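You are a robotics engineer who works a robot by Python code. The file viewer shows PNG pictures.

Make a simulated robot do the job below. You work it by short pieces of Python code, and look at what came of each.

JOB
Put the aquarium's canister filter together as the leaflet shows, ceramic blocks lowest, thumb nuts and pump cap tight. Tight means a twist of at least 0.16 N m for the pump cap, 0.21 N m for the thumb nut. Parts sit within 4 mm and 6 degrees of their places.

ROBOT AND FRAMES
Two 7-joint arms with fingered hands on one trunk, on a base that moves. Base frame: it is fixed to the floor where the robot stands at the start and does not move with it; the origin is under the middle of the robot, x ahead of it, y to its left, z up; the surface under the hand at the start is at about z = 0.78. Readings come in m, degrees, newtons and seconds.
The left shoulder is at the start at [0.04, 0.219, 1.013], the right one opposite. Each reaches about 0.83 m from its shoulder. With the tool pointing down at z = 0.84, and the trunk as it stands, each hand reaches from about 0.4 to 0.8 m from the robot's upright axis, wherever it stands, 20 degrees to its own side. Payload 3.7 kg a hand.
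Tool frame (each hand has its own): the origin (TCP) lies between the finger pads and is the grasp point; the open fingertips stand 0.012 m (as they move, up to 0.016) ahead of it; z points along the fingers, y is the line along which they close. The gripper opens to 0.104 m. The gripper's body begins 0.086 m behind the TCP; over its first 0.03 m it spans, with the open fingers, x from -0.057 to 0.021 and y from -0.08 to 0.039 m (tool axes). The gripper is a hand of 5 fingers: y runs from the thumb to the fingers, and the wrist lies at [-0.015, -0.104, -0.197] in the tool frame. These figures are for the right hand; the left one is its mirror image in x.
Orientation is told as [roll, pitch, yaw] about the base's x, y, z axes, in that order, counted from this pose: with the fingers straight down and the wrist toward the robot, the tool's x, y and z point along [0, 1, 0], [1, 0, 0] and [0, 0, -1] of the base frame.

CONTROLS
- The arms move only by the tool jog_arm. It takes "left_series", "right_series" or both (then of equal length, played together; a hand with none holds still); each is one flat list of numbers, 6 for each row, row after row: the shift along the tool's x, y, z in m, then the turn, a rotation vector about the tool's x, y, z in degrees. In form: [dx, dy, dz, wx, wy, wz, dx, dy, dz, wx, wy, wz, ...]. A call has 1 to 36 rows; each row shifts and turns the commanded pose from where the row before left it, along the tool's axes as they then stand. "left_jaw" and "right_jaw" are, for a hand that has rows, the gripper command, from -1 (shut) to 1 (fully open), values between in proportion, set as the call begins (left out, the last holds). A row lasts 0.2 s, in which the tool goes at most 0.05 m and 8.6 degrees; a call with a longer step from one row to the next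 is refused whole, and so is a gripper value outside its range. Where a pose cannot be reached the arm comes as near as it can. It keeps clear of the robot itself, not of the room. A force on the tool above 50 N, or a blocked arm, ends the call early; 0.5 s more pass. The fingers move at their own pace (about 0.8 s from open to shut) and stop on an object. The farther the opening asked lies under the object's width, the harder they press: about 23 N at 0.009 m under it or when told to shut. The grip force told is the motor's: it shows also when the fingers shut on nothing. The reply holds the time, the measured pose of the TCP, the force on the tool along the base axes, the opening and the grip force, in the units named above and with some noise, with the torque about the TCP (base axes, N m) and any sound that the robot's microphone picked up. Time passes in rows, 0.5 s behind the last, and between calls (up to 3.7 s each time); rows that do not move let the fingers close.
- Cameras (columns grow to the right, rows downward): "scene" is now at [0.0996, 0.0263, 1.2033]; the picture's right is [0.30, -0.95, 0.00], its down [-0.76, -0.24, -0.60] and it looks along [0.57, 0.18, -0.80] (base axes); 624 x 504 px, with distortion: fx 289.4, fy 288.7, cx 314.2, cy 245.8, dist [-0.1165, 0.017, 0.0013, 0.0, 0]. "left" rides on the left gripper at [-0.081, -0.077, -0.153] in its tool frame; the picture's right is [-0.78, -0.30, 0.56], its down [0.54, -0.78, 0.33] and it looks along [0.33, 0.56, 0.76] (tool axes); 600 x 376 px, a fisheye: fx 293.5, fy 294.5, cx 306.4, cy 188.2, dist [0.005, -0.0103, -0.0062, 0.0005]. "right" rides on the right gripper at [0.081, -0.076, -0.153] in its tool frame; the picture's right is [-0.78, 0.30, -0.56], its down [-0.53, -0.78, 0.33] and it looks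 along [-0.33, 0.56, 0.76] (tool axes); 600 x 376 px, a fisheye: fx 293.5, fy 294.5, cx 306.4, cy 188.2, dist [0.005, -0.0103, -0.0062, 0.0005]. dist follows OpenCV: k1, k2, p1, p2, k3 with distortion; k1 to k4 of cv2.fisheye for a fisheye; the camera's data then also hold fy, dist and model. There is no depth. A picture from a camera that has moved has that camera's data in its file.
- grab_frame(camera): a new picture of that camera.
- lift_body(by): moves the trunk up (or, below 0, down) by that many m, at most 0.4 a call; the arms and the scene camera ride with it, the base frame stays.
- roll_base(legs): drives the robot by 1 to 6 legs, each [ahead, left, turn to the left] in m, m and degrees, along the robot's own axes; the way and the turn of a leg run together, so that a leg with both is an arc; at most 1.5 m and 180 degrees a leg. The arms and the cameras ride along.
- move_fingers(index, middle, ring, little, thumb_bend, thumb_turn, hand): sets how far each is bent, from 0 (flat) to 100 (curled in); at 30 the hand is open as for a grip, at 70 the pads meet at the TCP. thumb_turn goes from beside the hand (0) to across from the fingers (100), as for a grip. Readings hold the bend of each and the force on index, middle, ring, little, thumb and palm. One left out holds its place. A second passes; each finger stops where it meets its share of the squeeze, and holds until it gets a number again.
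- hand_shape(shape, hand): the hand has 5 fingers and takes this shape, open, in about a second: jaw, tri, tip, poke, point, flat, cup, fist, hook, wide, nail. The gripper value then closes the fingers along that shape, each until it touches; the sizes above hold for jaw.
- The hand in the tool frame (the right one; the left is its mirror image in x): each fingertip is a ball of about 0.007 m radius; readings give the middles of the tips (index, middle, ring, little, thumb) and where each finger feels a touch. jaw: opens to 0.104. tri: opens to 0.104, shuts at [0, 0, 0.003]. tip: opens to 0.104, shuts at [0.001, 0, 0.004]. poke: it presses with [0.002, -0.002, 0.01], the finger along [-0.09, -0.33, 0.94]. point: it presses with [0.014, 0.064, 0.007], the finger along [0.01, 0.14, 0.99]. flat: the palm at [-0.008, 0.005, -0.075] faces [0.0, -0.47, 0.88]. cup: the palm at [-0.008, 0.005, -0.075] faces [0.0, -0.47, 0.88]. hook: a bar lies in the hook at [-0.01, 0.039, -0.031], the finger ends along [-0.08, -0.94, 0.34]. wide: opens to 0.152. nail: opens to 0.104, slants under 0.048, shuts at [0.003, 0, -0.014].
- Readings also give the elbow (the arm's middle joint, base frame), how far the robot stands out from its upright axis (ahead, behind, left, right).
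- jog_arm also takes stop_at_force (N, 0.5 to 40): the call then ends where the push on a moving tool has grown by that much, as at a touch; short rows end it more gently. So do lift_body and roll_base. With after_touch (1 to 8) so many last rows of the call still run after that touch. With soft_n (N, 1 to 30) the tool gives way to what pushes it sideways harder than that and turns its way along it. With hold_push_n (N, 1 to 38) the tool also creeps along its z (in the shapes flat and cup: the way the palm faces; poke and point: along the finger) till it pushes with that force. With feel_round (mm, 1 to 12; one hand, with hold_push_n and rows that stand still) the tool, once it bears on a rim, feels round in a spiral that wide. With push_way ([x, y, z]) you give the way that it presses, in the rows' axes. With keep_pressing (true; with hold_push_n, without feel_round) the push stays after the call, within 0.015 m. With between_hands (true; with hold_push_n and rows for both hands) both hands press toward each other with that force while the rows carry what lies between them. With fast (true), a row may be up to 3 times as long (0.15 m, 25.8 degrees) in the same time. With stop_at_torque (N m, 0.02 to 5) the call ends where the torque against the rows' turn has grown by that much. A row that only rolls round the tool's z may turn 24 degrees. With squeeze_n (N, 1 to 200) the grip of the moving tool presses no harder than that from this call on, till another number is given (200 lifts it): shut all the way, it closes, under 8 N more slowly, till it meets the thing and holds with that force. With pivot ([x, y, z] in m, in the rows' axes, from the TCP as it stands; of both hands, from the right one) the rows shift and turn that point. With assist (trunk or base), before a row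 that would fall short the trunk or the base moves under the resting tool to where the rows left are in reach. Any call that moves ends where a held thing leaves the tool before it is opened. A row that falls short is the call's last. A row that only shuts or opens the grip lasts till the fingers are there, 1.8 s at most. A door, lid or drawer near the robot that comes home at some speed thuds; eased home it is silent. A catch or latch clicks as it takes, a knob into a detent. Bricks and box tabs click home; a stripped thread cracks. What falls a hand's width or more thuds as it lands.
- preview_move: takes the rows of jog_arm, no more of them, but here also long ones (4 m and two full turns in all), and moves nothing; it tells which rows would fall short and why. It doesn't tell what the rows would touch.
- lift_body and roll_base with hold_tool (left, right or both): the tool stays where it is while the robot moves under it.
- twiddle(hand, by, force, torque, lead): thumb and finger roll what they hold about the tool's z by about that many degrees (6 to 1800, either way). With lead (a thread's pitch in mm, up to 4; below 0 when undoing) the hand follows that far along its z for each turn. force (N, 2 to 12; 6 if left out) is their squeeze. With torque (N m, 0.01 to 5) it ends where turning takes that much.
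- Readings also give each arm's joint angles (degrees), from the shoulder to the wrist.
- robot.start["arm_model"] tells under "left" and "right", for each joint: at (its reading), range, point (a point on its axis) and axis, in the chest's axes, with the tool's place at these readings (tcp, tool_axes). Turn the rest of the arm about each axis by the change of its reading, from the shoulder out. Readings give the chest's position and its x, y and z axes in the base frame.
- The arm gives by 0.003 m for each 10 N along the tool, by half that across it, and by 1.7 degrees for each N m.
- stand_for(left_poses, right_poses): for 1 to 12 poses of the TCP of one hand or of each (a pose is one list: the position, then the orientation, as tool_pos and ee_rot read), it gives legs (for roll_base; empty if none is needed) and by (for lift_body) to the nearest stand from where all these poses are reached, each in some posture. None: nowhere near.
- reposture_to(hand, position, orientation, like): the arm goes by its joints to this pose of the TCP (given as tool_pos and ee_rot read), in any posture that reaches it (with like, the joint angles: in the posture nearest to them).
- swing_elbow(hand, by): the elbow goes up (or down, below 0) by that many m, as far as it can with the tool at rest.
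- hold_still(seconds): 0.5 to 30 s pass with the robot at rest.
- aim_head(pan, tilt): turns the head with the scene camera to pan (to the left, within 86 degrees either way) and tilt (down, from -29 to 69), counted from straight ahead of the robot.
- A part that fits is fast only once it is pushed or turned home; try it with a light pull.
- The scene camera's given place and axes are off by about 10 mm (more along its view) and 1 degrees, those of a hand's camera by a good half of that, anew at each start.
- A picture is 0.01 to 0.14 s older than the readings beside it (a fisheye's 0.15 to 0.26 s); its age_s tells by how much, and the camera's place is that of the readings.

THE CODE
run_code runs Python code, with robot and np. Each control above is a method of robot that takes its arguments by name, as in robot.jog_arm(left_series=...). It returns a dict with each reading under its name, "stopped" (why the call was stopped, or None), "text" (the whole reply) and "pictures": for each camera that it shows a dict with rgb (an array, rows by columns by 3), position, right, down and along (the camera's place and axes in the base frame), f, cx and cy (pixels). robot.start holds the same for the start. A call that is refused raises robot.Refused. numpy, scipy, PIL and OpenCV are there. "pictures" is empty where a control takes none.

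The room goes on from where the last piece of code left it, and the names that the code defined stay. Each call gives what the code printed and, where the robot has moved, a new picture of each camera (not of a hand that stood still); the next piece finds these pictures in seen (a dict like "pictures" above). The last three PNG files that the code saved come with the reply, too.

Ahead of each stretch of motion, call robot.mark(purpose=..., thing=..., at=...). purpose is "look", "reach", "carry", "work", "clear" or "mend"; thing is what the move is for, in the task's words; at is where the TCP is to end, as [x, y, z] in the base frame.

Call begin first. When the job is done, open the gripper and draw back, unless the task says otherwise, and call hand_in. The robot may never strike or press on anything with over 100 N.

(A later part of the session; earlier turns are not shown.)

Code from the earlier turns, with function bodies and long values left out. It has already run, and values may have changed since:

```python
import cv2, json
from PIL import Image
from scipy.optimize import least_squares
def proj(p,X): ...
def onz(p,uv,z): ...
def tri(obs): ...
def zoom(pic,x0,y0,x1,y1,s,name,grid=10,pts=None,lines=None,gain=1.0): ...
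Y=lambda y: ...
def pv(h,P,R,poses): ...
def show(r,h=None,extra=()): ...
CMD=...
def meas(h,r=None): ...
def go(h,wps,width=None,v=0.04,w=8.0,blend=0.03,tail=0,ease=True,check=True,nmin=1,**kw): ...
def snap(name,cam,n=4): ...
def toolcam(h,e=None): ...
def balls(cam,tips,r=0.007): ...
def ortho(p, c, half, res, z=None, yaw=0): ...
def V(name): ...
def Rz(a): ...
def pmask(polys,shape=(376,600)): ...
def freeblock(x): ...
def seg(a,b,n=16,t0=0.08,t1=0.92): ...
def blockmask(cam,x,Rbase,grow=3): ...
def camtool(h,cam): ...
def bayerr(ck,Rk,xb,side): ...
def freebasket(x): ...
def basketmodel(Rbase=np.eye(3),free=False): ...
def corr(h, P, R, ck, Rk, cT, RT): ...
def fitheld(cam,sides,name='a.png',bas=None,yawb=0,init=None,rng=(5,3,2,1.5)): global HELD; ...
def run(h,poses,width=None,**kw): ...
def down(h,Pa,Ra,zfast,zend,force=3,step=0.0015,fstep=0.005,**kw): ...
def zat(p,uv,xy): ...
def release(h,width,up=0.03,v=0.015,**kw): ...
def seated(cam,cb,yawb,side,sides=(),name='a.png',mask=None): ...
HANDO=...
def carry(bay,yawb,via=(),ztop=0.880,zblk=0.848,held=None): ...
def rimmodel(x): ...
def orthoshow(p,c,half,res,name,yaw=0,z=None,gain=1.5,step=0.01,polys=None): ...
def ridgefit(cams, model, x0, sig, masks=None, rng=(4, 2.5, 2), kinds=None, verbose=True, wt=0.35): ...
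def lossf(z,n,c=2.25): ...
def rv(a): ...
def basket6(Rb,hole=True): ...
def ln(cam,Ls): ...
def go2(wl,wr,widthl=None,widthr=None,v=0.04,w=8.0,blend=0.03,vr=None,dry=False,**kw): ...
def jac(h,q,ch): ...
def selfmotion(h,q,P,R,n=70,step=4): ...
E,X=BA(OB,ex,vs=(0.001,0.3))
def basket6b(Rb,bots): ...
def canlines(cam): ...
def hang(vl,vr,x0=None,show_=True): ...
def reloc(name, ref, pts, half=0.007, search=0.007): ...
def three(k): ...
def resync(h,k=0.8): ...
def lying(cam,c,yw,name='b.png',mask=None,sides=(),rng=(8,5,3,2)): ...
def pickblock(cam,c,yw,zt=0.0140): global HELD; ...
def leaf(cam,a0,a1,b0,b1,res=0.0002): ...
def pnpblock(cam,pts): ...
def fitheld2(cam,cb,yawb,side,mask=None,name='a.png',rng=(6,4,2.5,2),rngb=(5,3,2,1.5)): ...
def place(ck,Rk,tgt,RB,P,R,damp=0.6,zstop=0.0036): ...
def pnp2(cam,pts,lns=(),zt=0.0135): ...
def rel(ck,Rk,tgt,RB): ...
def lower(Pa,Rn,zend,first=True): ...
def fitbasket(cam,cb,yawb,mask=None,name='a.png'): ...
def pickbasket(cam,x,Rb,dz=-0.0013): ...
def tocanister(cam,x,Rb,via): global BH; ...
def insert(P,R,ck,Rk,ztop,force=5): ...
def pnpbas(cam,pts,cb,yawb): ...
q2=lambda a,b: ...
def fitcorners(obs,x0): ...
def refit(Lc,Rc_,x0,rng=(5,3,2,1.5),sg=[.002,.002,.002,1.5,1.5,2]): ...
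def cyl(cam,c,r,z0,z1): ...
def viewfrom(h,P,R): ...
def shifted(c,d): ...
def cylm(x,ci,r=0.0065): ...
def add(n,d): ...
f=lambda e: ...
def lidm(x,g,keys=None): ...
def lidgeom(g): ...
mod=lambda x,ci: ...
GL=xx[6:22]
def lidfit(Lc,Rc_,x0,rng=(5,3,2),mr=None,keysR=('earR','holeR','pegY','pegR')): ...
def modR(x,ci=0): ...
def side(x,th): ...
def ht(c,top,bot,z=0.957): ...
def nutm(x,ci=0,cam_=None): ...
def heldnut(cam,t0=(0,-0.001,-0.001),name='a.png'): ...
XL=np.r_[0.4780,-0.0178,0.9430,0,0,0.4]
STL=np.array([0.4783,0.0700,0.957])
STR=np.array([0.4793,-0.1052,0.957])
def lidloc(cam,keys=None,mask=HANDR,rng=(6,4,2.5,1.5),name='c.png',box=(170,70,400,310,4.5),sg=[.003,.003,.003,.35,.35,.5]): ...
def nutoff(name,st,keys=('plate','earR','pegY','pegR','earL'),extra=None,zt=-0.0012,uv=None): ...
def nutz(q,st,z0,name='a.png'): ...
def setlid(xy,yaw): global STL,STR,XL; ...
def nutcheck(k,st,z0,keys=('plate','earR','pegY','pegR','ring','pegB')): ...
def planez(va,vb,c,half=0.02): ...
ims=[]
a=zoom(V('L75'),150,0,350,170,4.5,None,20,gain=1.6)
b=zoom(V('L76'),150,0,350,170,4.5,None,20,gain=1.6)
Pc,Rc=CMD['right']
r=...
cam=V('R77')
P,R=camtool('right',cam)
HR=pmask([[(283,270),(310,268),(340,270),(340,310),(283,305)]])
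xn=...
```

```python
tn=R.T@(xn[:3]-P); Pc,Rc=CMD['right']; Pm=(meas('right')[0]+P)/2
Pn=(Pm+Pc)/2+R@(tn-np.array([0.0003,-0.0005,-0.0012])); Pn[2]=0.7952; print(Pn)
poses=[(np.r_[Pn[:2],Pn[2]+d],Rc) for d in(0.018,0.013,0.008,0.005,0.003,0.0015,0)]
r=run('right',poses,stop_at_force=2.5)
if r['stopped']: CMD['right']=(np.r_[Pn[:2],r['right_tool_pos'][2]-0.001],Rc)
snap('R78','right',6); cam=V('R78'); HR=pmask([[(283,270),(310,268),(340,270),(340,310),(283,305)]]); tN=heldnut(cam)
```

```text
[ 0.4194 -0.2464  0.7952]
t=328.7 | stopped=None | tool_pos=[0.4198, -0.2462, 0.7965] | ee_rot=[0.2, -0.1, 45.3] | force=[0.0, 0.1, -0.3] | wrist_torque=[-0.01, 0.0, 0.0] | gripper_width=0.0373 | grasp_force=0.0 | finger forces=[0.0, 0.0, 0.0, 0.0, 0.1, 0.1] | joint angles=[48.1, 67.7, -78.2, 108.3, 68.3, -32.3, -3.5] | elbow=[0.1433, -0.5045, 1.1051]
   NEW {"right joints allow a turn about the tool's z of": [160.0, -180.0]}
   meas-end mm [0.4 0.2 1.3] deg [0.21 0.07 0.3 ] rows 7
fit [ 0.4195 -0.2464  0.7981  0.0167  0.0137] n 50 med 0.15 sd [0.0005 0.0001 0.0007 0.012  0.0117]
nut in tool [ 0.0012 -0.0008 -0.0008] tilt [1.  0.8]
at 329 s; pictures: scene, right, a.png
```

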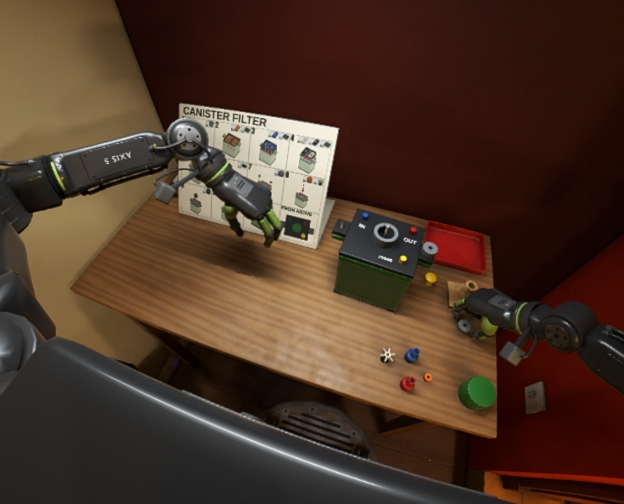

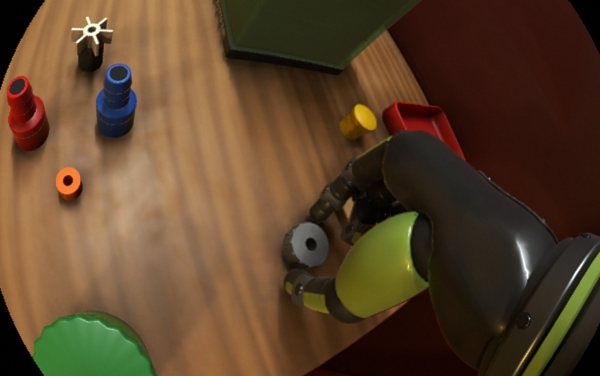

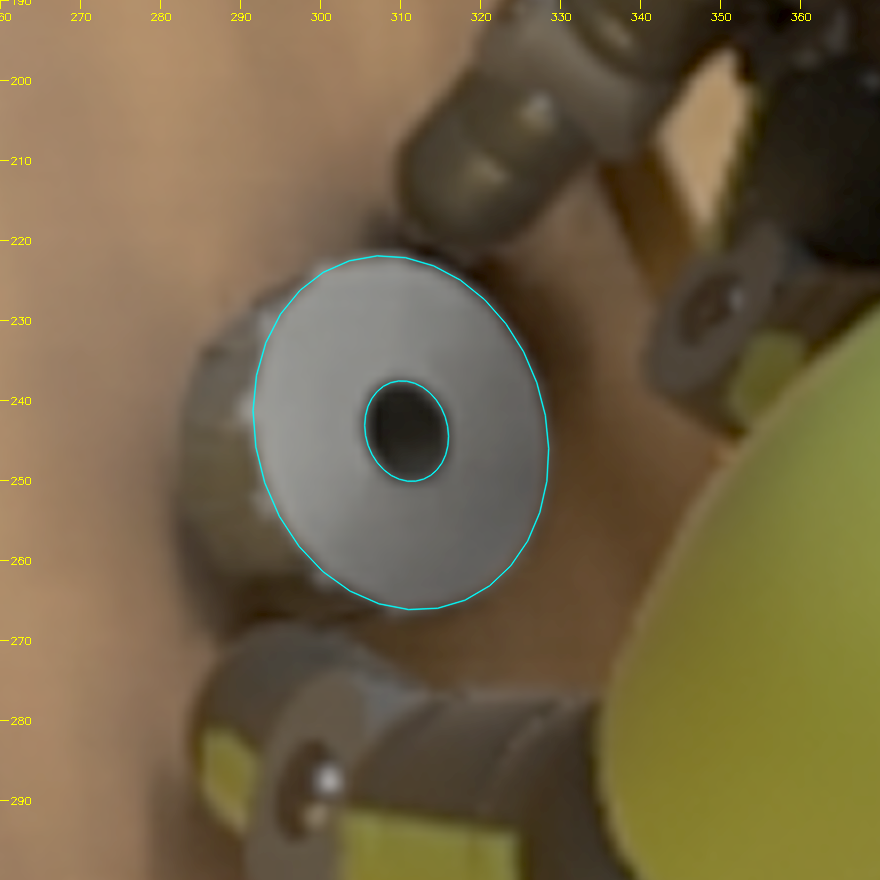

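```python
Pc,Rc=CMD['right']; Pn=Pc+Rc@[0.0008,0,0.0003]
r=run('right',[(Pn,Rc)]*4,width=0.0,squeeze_n=10); print(r['right_fingertips'])
snap('R79','right',6); cam=V('R79'); HR=pmask([[(283,260),(310,257),(340,264),(340,310),(283,300)]]); tN=heldnut(cam)
# left stud from the left camera and the right one
Lc=V('L76'); ql=lidloc(Lc,['plate','earL','pegY','pegB','ring'],mask=HANDO|pmask([[(0,0),(215,0),(208,48),(160,62)]]),name='b.png',box=(150,0,270,150,7),rng=(4,2.5,1.5))
zoom(V('R76'),130,10,200,80,12,'c.png',10,gain=1.5)
```

```text
t=332.0 | stopped=None | tool_pos=[0.4203, -0.2455, 0.7961] | ee_rot=[0.2, -0.1, 45.2] | force=[-0.2, 0.2, -0.4] | wrist_torque=[-0.02, 0.04, -0.01] | gripper_width=0.0251 | grasp_force=9.8 | finger forces=[8.9, 0.1, 0.1, 0.0, 8.9, 0.1] | joint angles=[47.9, 67.6, -78.2, 108.4, 67.8, -32.3, -3.0] | elbow=[0.1452, -0.5034, 1.1037]
   NEW {'left_mean force': [0.11, -0.16, -0.01], 'right_mean force': [0.09, 0.04, -0.09], 'right_touch': [[0.0009, 0.0116, 0.0034], None, None, None, [-0.0005, -0.0139, 0.0019]], "right joints allow a turn about the tool's z of": [160.0, -180.0]}
   meas-end mm [1.5 0.3 1.2] deg [0.21 0.07 0.2 ] rows 4
[[0.0014, 0.017, 0.0031], [-0.0083, -0.0031, -0.0565], [-0.0253, -0.0079, -0.0646], [-0.0369, -0.0062, -0.0693], [-0.0002, -0.0186, 0.0026]]
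fit [ 0.4185 -0.2451  0.7982  0.0171 -0.0121] n 40 med 0.1 sd [0.0008 0.0001 0.001  0.0145 0.0138]
nut in tool [ 0.0001 -0.0005 -0.0019] tilt [ 1.  -0.7]
fit [ 0.4763 -0.0172  0.9455 -0.1798 -0.224  -4.4542] n 155 med 0.3 sd [0.0003 0.0006 0.0003 0.1089 0.1084 0.1461]
at 333 s; pictures: scene, right, a.png, b.png, c.png
```

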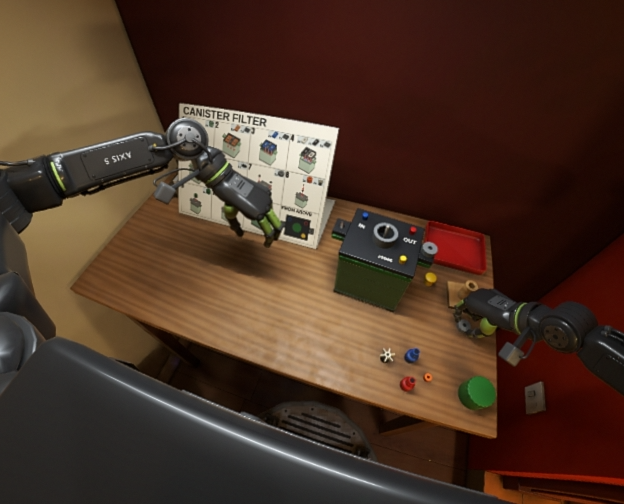

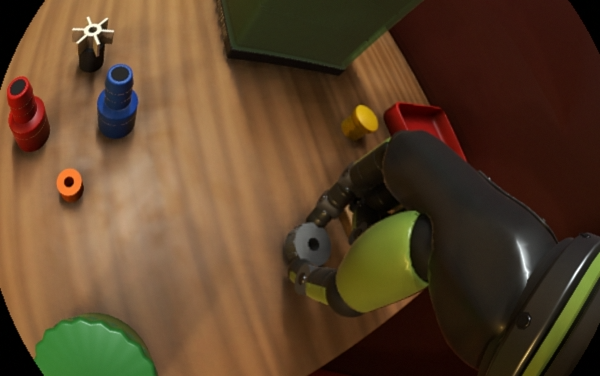

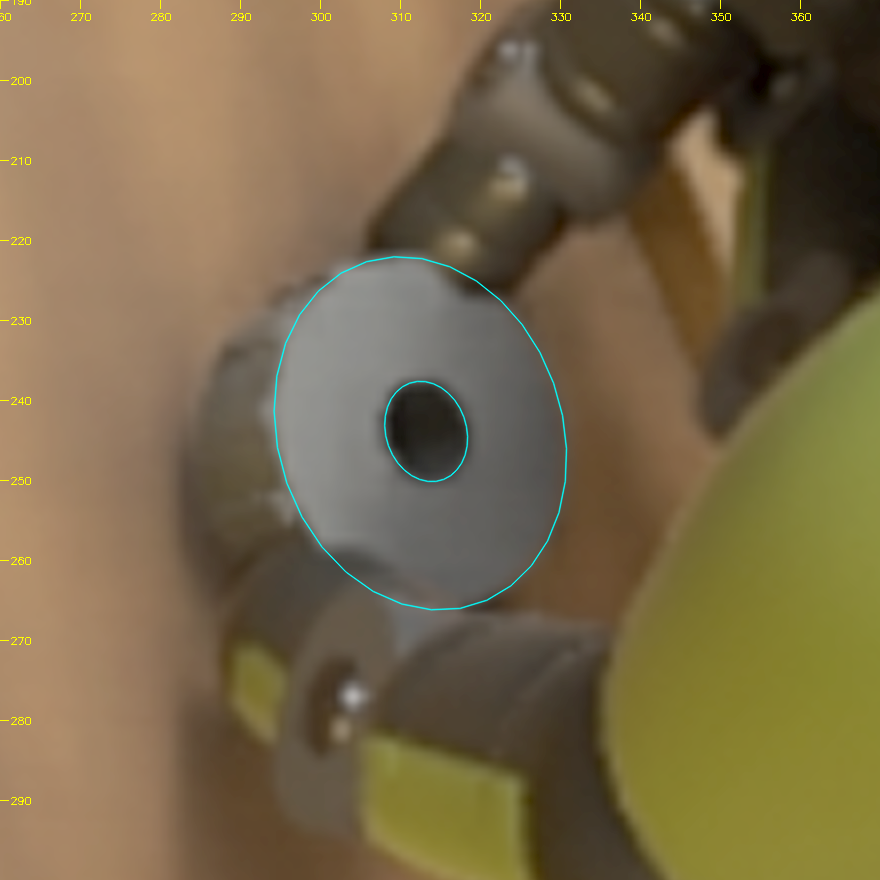

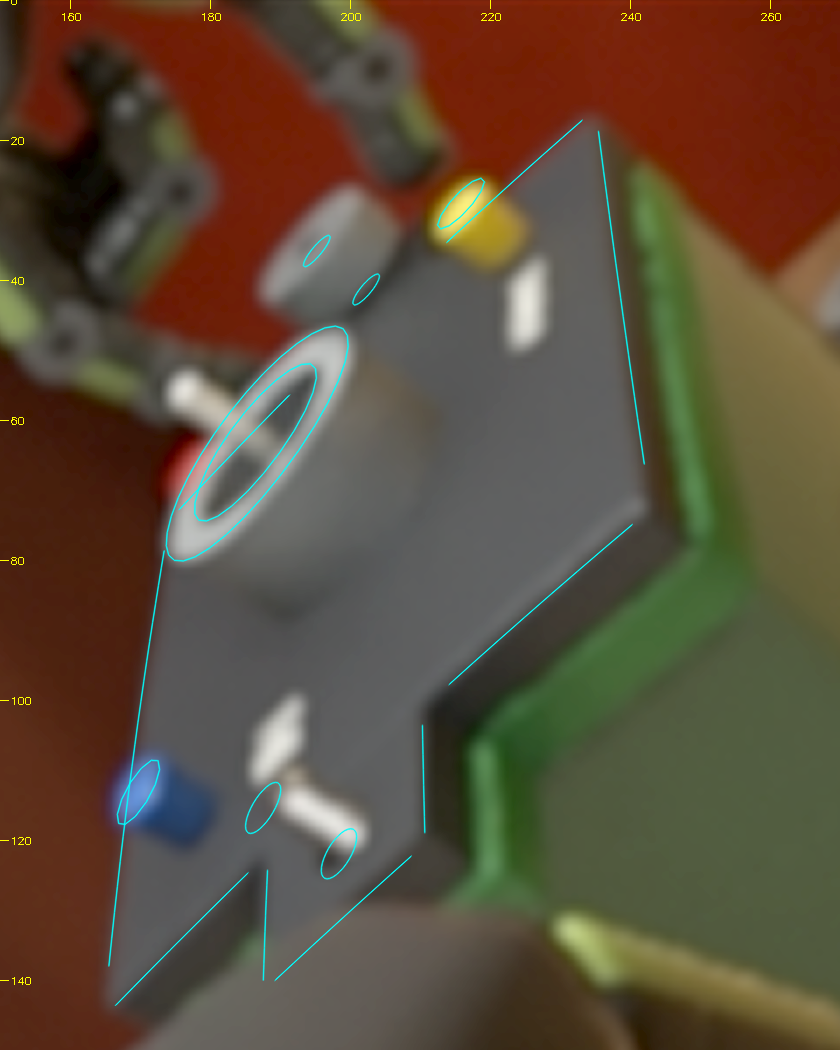

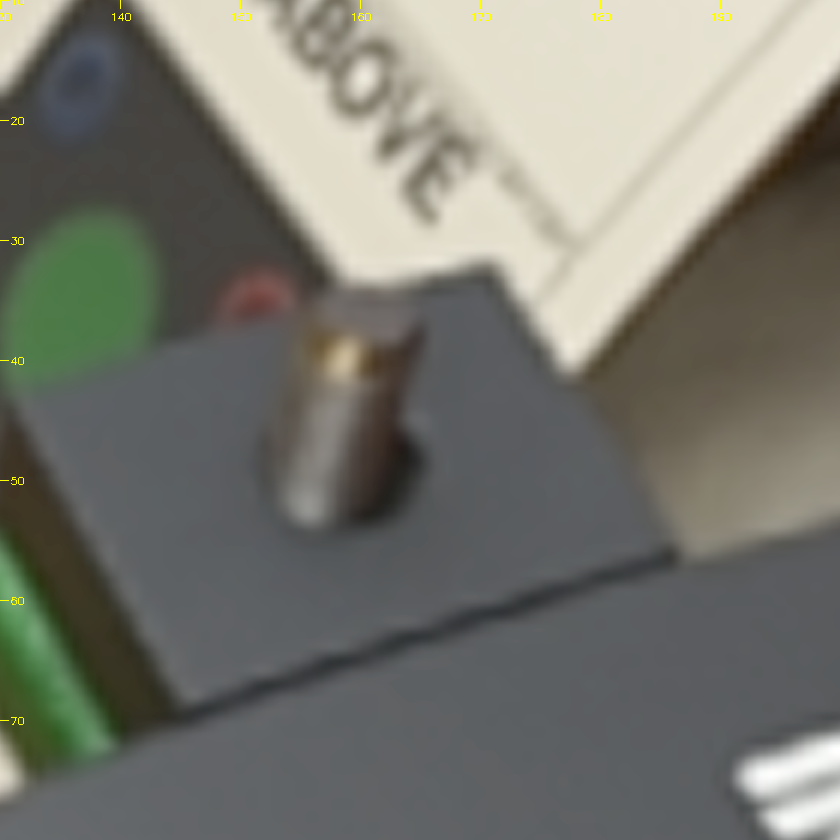

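```python
setlid([0.4775,-0.0210],-4.3)
q=lidloc(V('R76'),['plate','earL','pegY','pegR','ring','pegB'],name=None); s1=onz(q,(160.3,36.3),0.957); print(s1,STL,XL[:3]+Rz(XL[5])@[0,GL[5],0])
STL=XL[:3]+Rz(XL[5])@[-0.0014,GL[5],0.014]; print(STL)
robot.mark(purpose='carry',thing='thumb nut',at=[0.483,0.066,0.964])
Pc,Rc=CMD['right']; RT=Y(45); PT=STL+[0,0,0.0235]-RT@tN
r=go('right',[(Pc+[0,0,0.04],Rc),(np.array([0.425,-0.215,1.035]),RT),(np.r_[PT[:2],1.03],RT),(PT,RT)],v=0.032,blend=0.045,tail=1)
snap('R80','right',6); snap('L80','left',8); cam=V('R80'); Lc=V('L80'); tN=heldnut(cam,tN)
zoom(cam,220,180,370,320,7,'a.png',10,gain=1.6); zoom(Lc,140,70,230,150,12,'b.png',10,gain=1.6)
```

```text
fit [ 0.4785 -0.02    0.9422  0.6344 -0.2197 -4.2094] n 184 med 0.24 sd [0.0001 0.     0.0001 0.074  0.0794 0.0602]
[0.4824 0.0673 0.957 ] [0.485  0.0665 0.957 ] [0.4841 0.0664 0.943 ]
[0.4827 0.0665 0.957 ]
t=337.3 | stopped=None | tool_pos=[0.4818, 0.0689, 0.9793] | ee_rot=[0.1, -0.2, 45.4] | force=[0.1, 0.5, -0.8] | wrist_torque=[-0.01, 0.0, 0.0] | gripper_width=0.0243 | grasp_force=10.4 | finger forces=[8.4, 0.0, 0.0, 0.1, 8.5, 0.0] | joint angles=[77.4, 17.8, -77.4, 99.3, 58.2, -69.4, 35.8] | elbow=[0.3423, -0.2997, 1.129]
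   NEW {'right_touch': [[0.0006, 0.0119, 0.0029], None, None, None, [0.0012, -0.0137, 0.0029]], "right joints allow a turn about the tool's z of": [140.0, -120.0]}
   meas-cmd mm [-1.3  2.1  0.7] deg [ 0.21 -0.07  0.4 ] rows 20
fit [ 0.4796  0.0696  0.9814  0.0179 -0.0053] n 40 med 0.16 sd [0.0008 0.0001 0.0011 0.0153 0.0151]
nut in tool [ 0.0001 -0.0005 -0.0015] tilt [ 1.  -0.3]
at 339 s; pictures: scene, right, a.png, b.png
```

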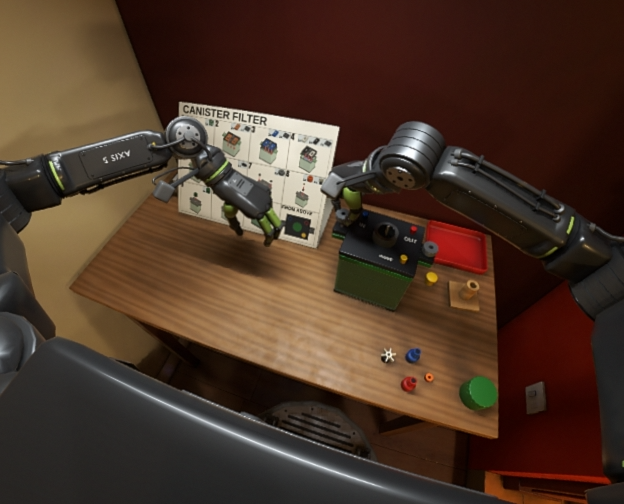

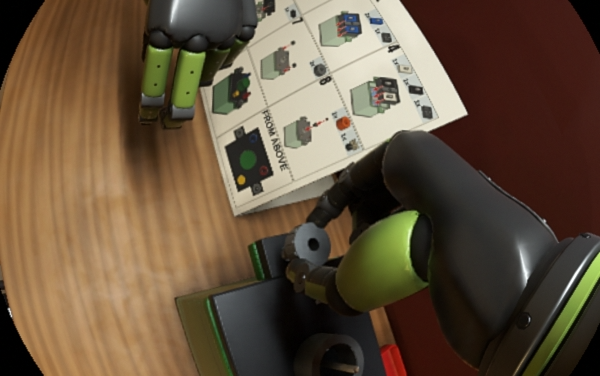

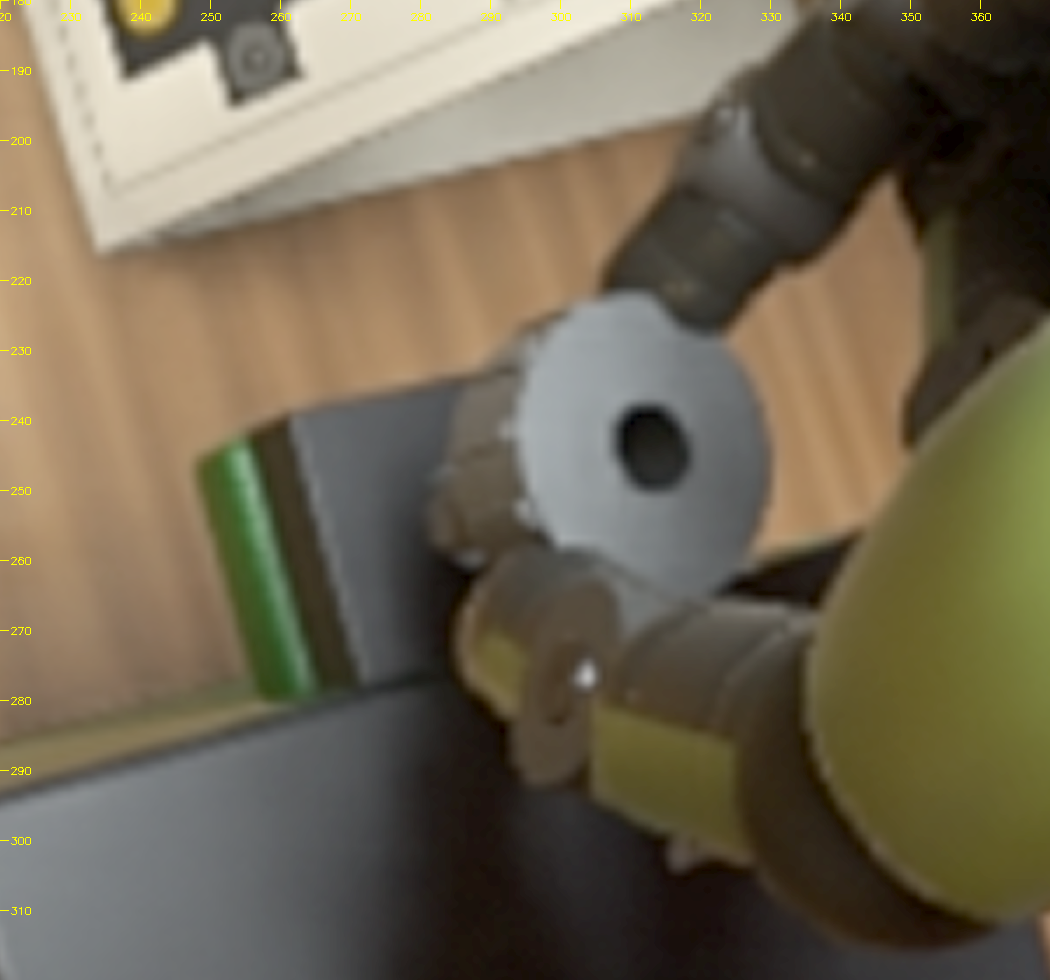

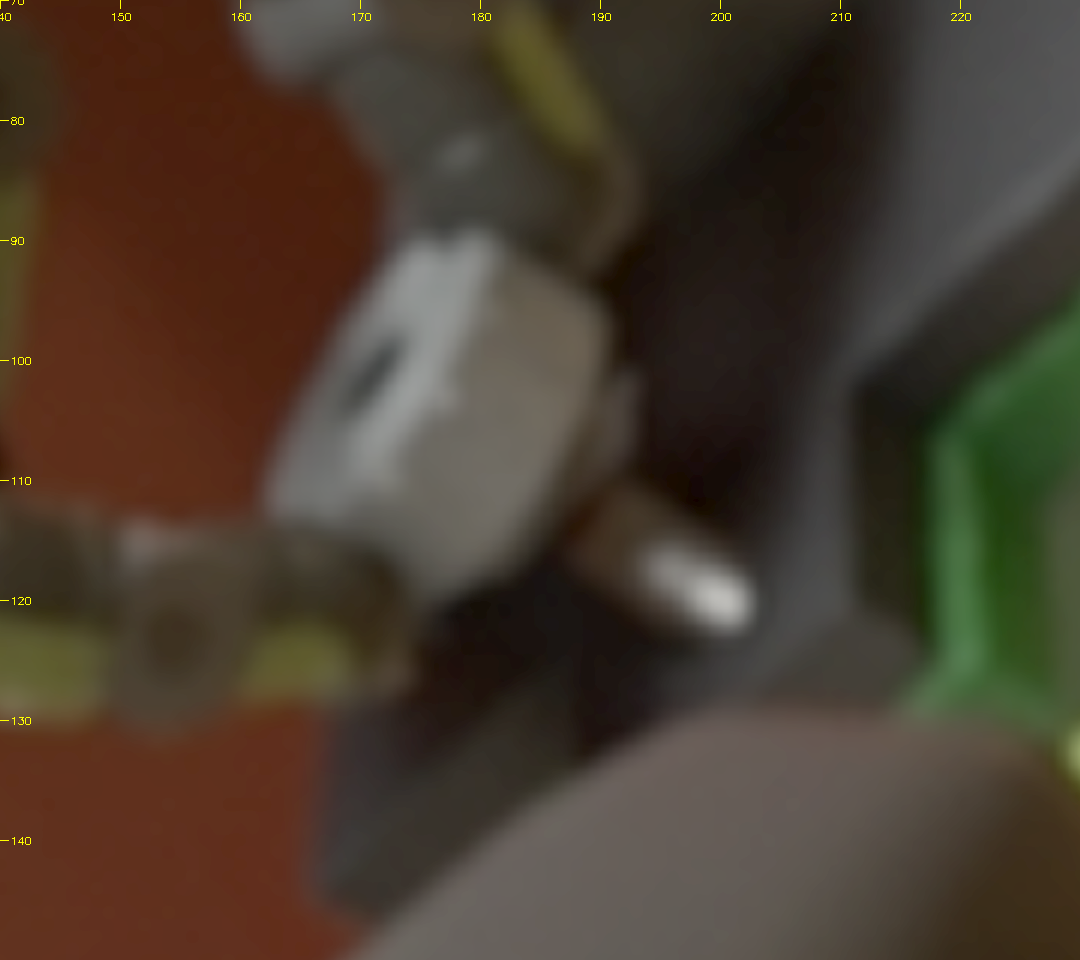

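```python
HRt=pmask([[(283,262),(283,238),(294,222),(312,200),(345,148),(392,128),(440,128),(600,200),(600,376),(440,376),(420,300),(340,322),(286,300)]])
q=lidloc(cam,['plate','earL','ring'],mask=HRt,box=(170,180,420,376,4.5)); P,R=camtool('right',q)
ql=shifted(Lc,STL-zat(Lc,(189.7,113.5),STL)); print('stud base from left',zat(ql,(200,120.3),STL))
n,e=tri([(q,(313.2,243.8)),(ql,(171.2,101.2))]); print('nut-stud',((n-STL)*1000).round(1),e,'in tool',R.T@(n-P),'right only',((P+R@onz(toolcam('right'),(313.2,243.8),-0.0016)-STL)*1000).round(1))
```

```text
fit [ 0.4775 -0.0193  0.9413  0.1419 -0.1154 -3.8151] n 70 med 0.24 sd [0.0002 0.0002 0.0003 0.2806 0.173  0.162 ]
stud base from left [0.483  0.0667 0.9433]
nut-stud [-1.4  1.4 24.4] [array([-0.4,  0.3]), array([-0.3,  0.1])] in tool [-0.0006  0.0001 -0.0001] right only [-2.1  1.5 26. ]
at 339 s; pictures: c.png
```

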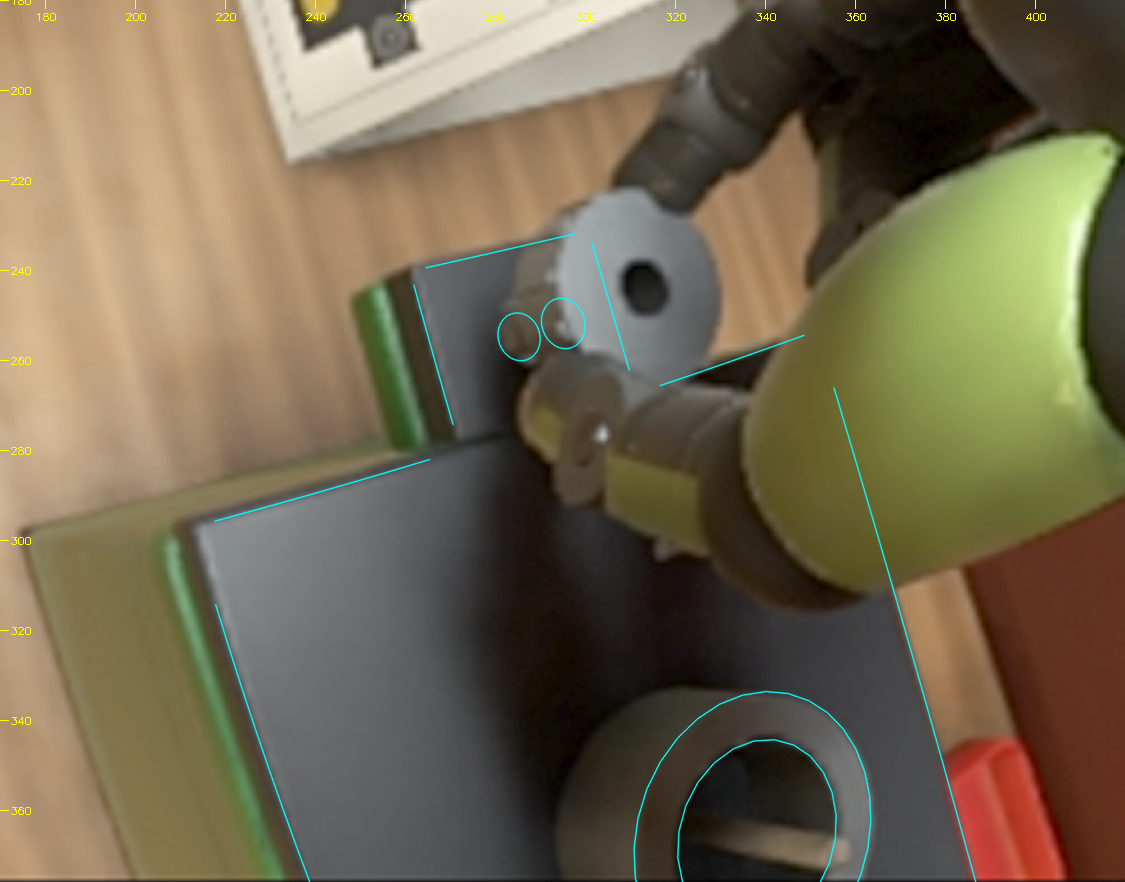

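```python
Pc,Rc=CMD['right']; Pa=Pc+[0.0012,-0.0012,0]
poses=[(Pa+[0,0,-d],Rc) for d in(0.001,0.002,0.0035,0.005,0.006,0.007,0.008,0.0095,0.011,0.0125,0.014,0.0155,0.017,0.0185)]
r=run('right',poses,stop_at_force=2.5)
if r['stopped']: CMD['right']=(np.r_[Pa[:2],r['right_tool_pos'][2]],Rc)
snap('R81','right',6); snap('L81','left',8); cam=V('R81'); Lc=V('L81'); tN=heldnut(cam,tN); zoom(Lc,140,70,230,150,12,'b.png',10,gain=1.6)
q=lidloc(cam,['plate','earL','ring'],mask=HRt,name=None); P,R=camtool('right',q); print('nut-stud',((P+R@tN-STL)*1000).round(1))
```

```text
t=342.7 | stopped=stopped in row 14 (right hand): the force on the tool changed by as much as was asked; the commanded pose now lies on the row's line, as far along as the tool got | tool_pos=[0.4824, 0.0684, 0.9642] | ee_rot=[0.1, -0.2, 45.4] | force=[-0.4, 2.1, -0.9] | wrist_torque=[0.01, 0.02, 0.0] | gripper_width=0.0237 | grasp_force=9.9 | finger forces=[9.2, 0.1, 0.0, 0.0, 8.7, 0.1] | joint angles=[75.7, 18.0, -78.1, 98.8, 56.6, -67.9, 35.5] | elbow=[0.339, -0.3009, 1.121]
   NEW {'right_touch': [[0.001, 0.0136, 0.0047], None, None, None, [0.0003, -0.0131, 0.0022]], "right joints allow a turn about the tool's z of": [140.0, -120.0], 'stopped in row 14 (right hand)': "the force on the tool changed by as much as was asked; the commanded pose now lies on the row's line, as far along as the tool got"}
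   meas-end mm [-1.9  2.8  4.1] deg [ 0.21 -0.07  0.4 ] rows 14
fit [ 0.4821  0.0699  0.9649  0.0133 -0.0183] n 42 med 0.13 sd [0.0008 0.0001 0.001  0.0141 0.0147]
nut in tool [ 0.0002  0.0004 -0.0009] tilt [ 0.8 -1. ]
fit [ 0.4779 -0.0183  0.9419 -0.0117 -0.094  -4.2486] n 69 med 0.15 sd [0.0002 0.0001 0.0003 0.2534 0.1575 0.1481]
nut-stud [-0.9  0.6  9. ]
at 344 s; pictures: scene, right, a.png, b.png
```

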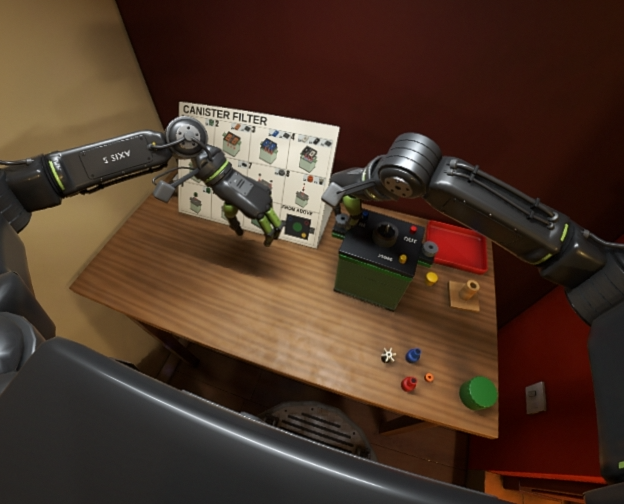

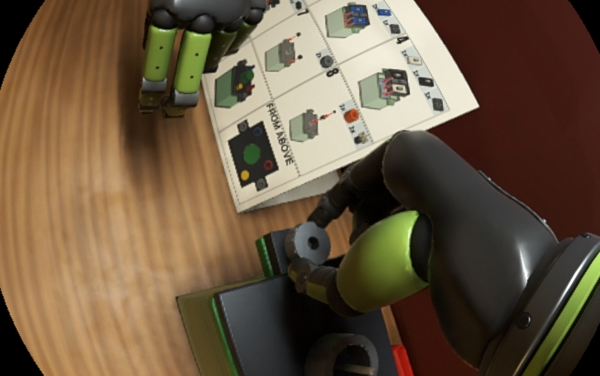

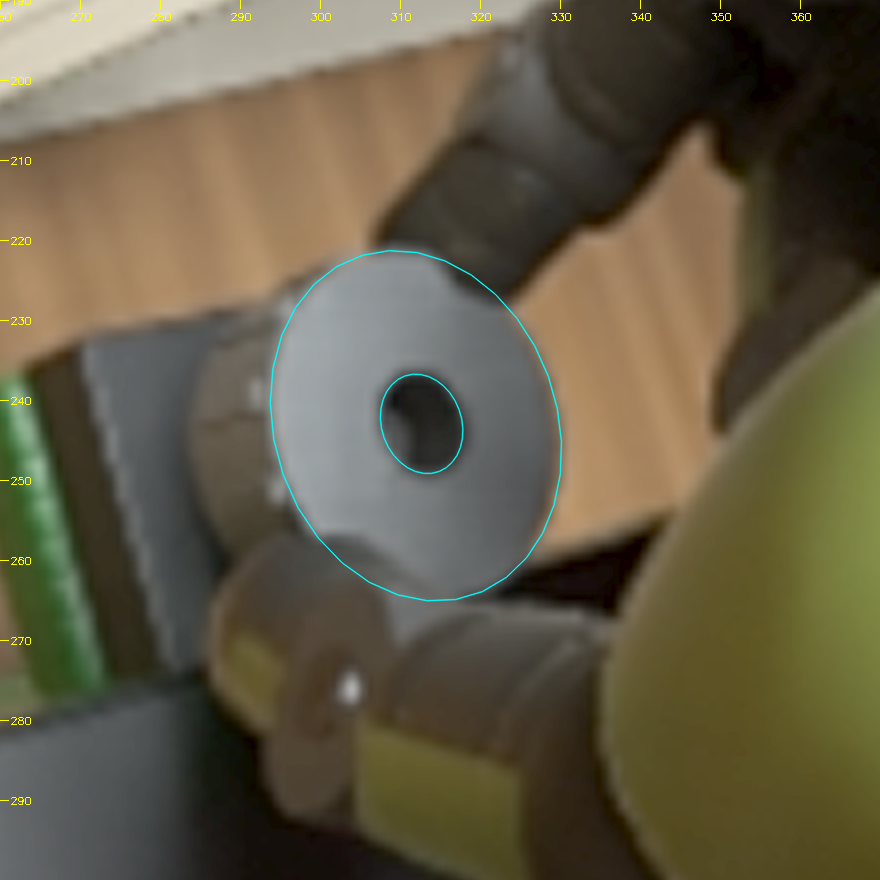

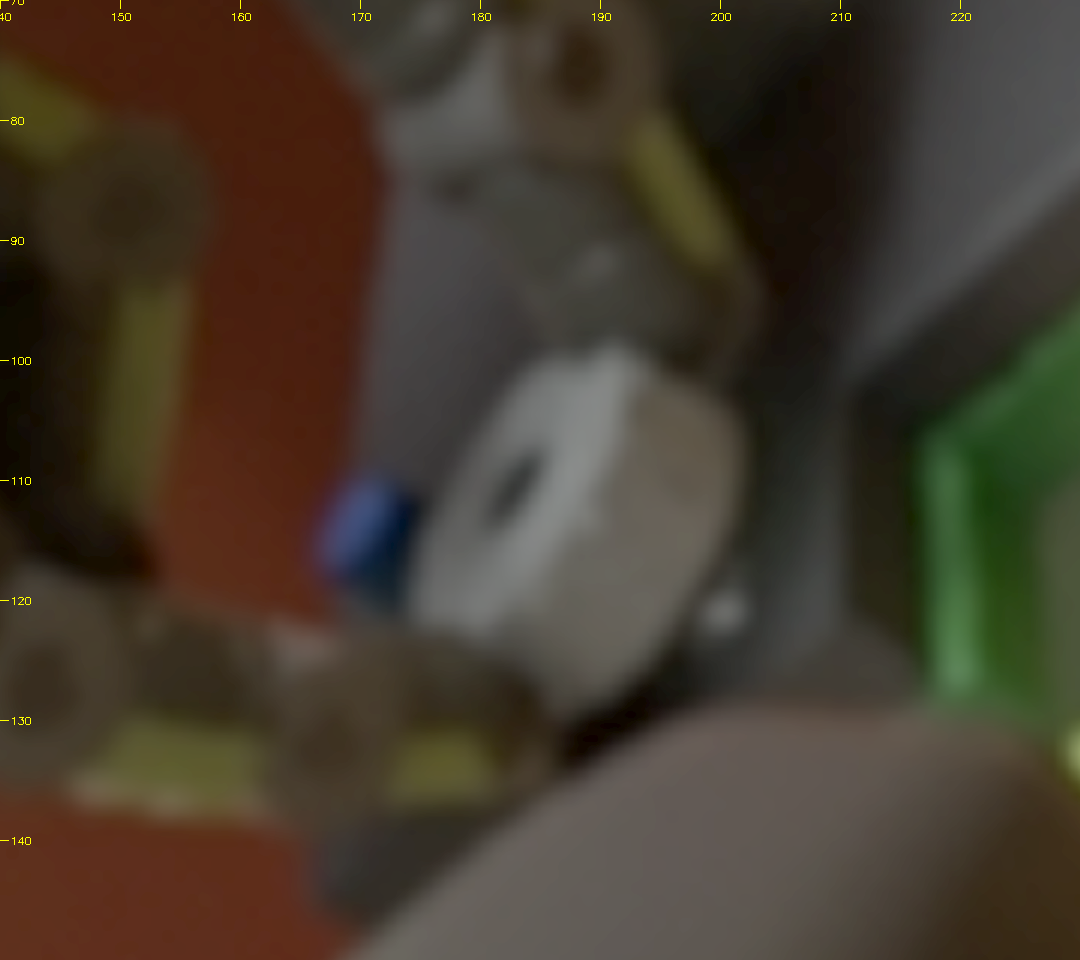

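```python
robot.mark(purpose='work',thing='thumb nut',at=[0.483,0.067,0.959])
r=robot.twiddle(hand='right',by=1260,force=6,torque=0.30,lead=1.25); show(r,'right'); print([l for l in r['text'].split('\n') if not l.startswith(('left','right_'))])
snap('R82','right',6); snap('L82','left',8); cam=V('R82'); Lc=V('L82'); zoom(Lc,140,70,230,150,12,'b.png',10,gain=1.8)
q=lidloc(cam,['plate','earL','ring'],mask=HRt,name=None); P,R=camtool('right',q); HR=pmask([[(283,266),(310,264),(340,268),(340,310),(283,305)]]); xn=nutz(q,STL,0.962); print(xn-STL,R.T@(xn-P))
```

```text
t=403.6 | stopped=None | tool_pos=[0.4838, 0.0678, 0.9601] | ee_rot=[0.1, -0.2, 45.4] | force=[0.2, 0.1, -1.0] | wrist_torque=[-0.01, 0.05, -0.03] | gripper_width=0.0348 | grasp_force=0.0 | finger forces=[0.1, 0.0, 0.0, 0.0, 0.0, 0.0] | joint angles=[75.3, 18.2, -78.3, 98.8, 56.2, -67.6, 35.4] | elbow=[0.3379, -0.3021, 1.1177]
   NEW {'fingers rolled': 1114.0, 'strokes': 30}
['t: 403.6', 'trunk travel left (down, up): [-0.429, 0.043]', 'robot x, y, heading: [0.0029, -0.0013, -0.0]', 'stands out: [0.543, 0.323, 0.568, 0.359]', 'chest position: [0.0027, 0.0015, 1.1916]', 'chest axes: [[1.0, 0.0001, -0.0025], [-0.0001, 1.0, -0.0015], [0.0025, 0.0015, 1.0]]', 'head pan, tilt: [17.3, 53.2]', 'fingers rolled: 1114.0', 'strokes: 30']
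fit [ 0.4781 -0.0224  0.9373  0.0306 -0.2865 -4.9018] n 39 med 0.63 sd [0.0006 0.0003 0.0007 0.2996 0.2402 0.2806]
fit [0.4827 0.0672 0.9597] n 24 med 0.41 sd [0.0004 0.0002 0.0005]
[-0.      0.0007  0.0027] [-0.0018 -0.0011  0.0063]
at 405 s; pictures: scene, right, b.png, a.png
```

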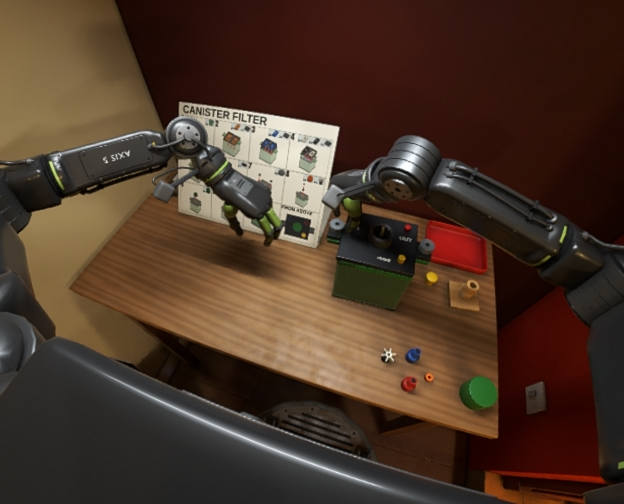

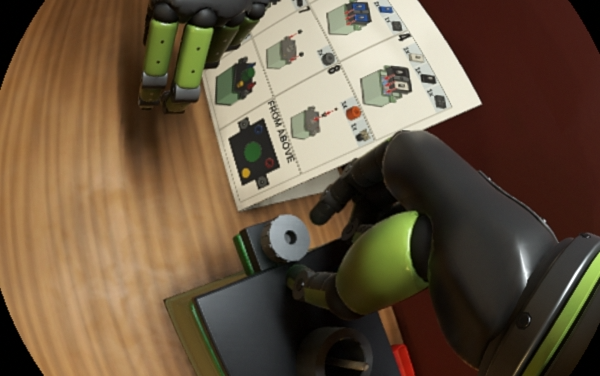

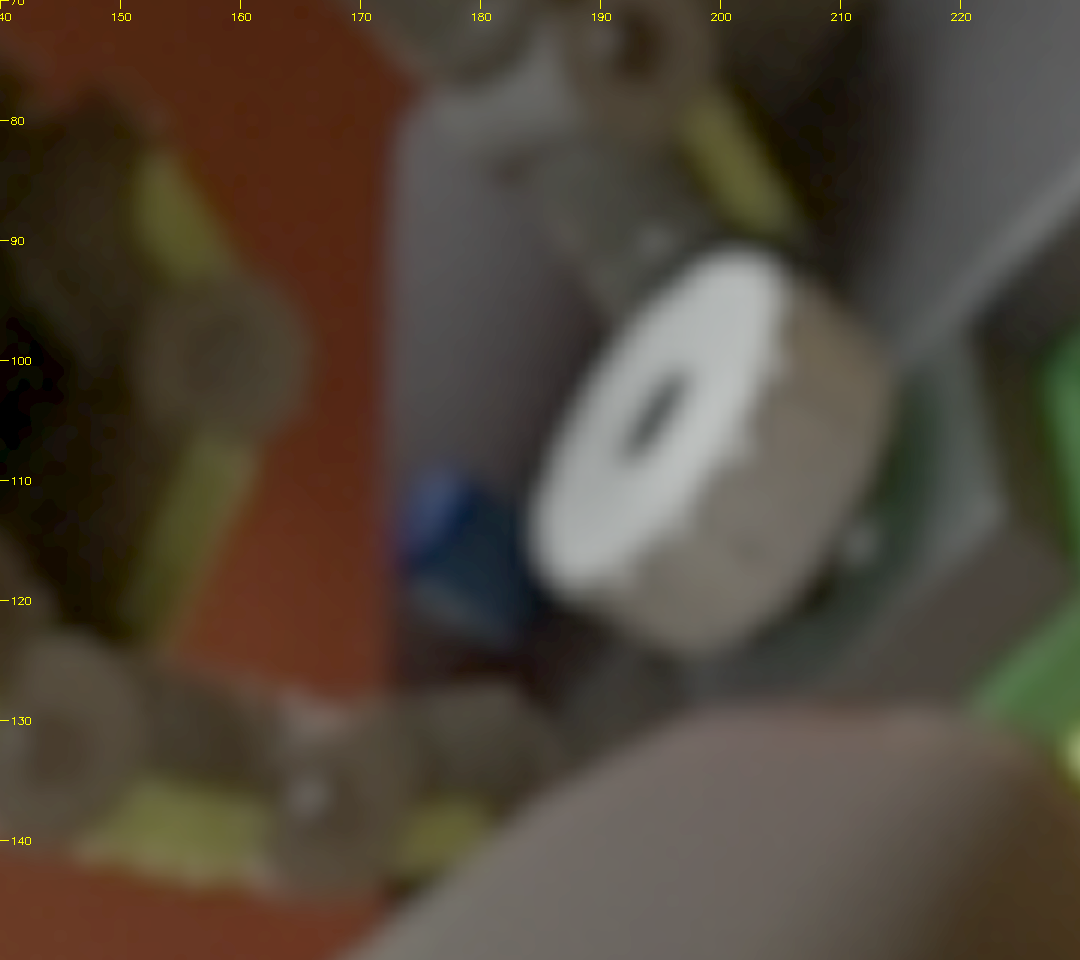

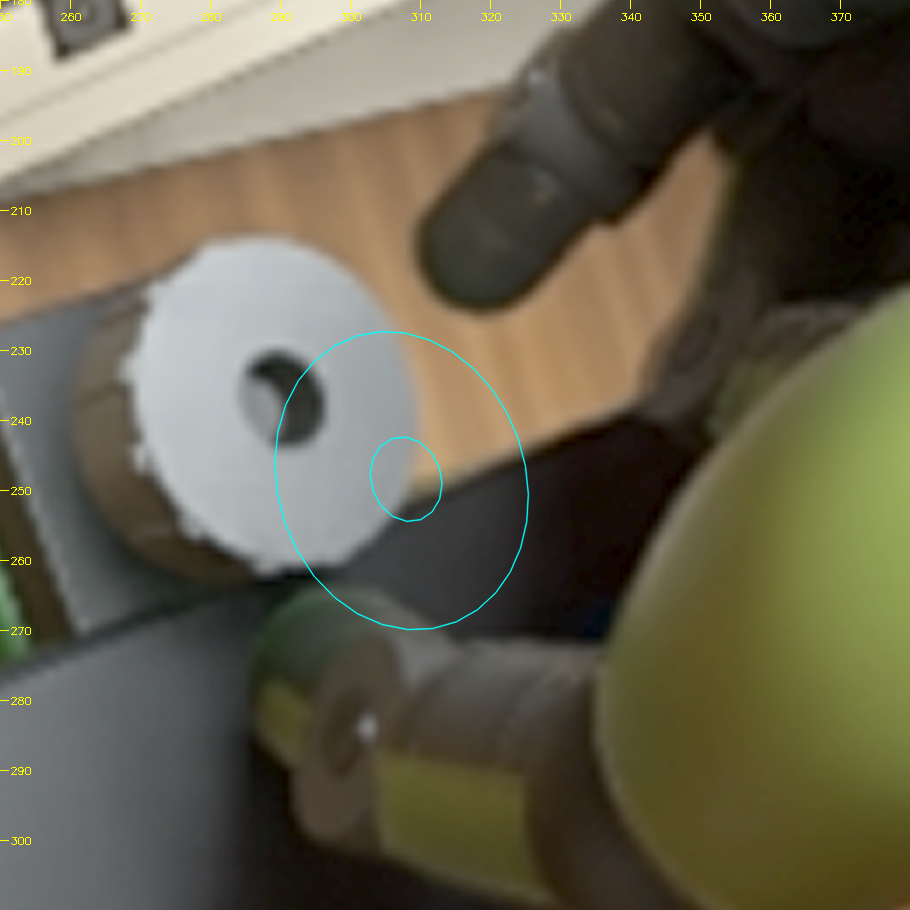

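```python
cam=V('R82'); P,R=camtool('right',cam)
print(onz(cam,(290.3,237.3),0.9645), onz(cam,(194.5,297),0.943))
n=onz(cam,(290.3,237.3),0.9645); c=onz(cam,(194.5,297),0.943)
f=lambda x:np.r_[(x[:2]+(Rz(x[2])@[-0.0014,GL[5],0])[:2]-n[:2]),(x[:2]+(Rz(x[2])@[-GL[0]/2,GL[1]/2,0])[:2]-c[:2])]
s=least_squares(f,[0.47,-0.01,0],x_scale=[.001,.001,1]); print(s.x,s.fun); setlid(s.x[:2],s.x[2])
q=lidloc(cam,['plate','earL','ring'],mask=HRt,box=(150,180,420,376,4),sg=[.003,.003,.002,.35,.35,2]); P,R=camtool('right',q)
xn=nutz(q,STL,0.9645); tn=R.T@(xn-P); print(xn-STL,tn)
snap('S82','scene',8); ql=lidloc(V('S82'),['plate','earR','pegY','pegR','ring'],mask=None,name='b.png',box=(315,190,445,315,8),sg=[.003,.003,.001,.35,.35,2],rng=(3,2,1.5))
```

```text
[0.4671 0.0758 0.9645] [0.4071 0.0603 0.943 ]
[ 0.4705 -0.0117  0.8465] [ 0.0007  0.0002 -0.0007 -0.0002]
fit [ 0.4733 -0.0113  0.9421  0.2063  0.095   2.2771] n 76 med 0.23 sd [0.0002 0.0001 0.0003 0.243  0.1611 0.1369]
fit [0.467  0.0757 0.9645] n 50 med 0.14 sd [0.0003 0.0001 0.0004]
[-0.0009 -0.0002  0.0075] [ 0.0171 -0.0054 -0.0035]
fit [ 0.4689 -0.0103  0.9441 -0.0117  0.3508  1.6723] n 176 med 0.21 sd [0.0005 0.0001 0.0006 0.2107 0.1638 0.1586]
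at 408 s; pictures: c.png, a.png, b.png
```

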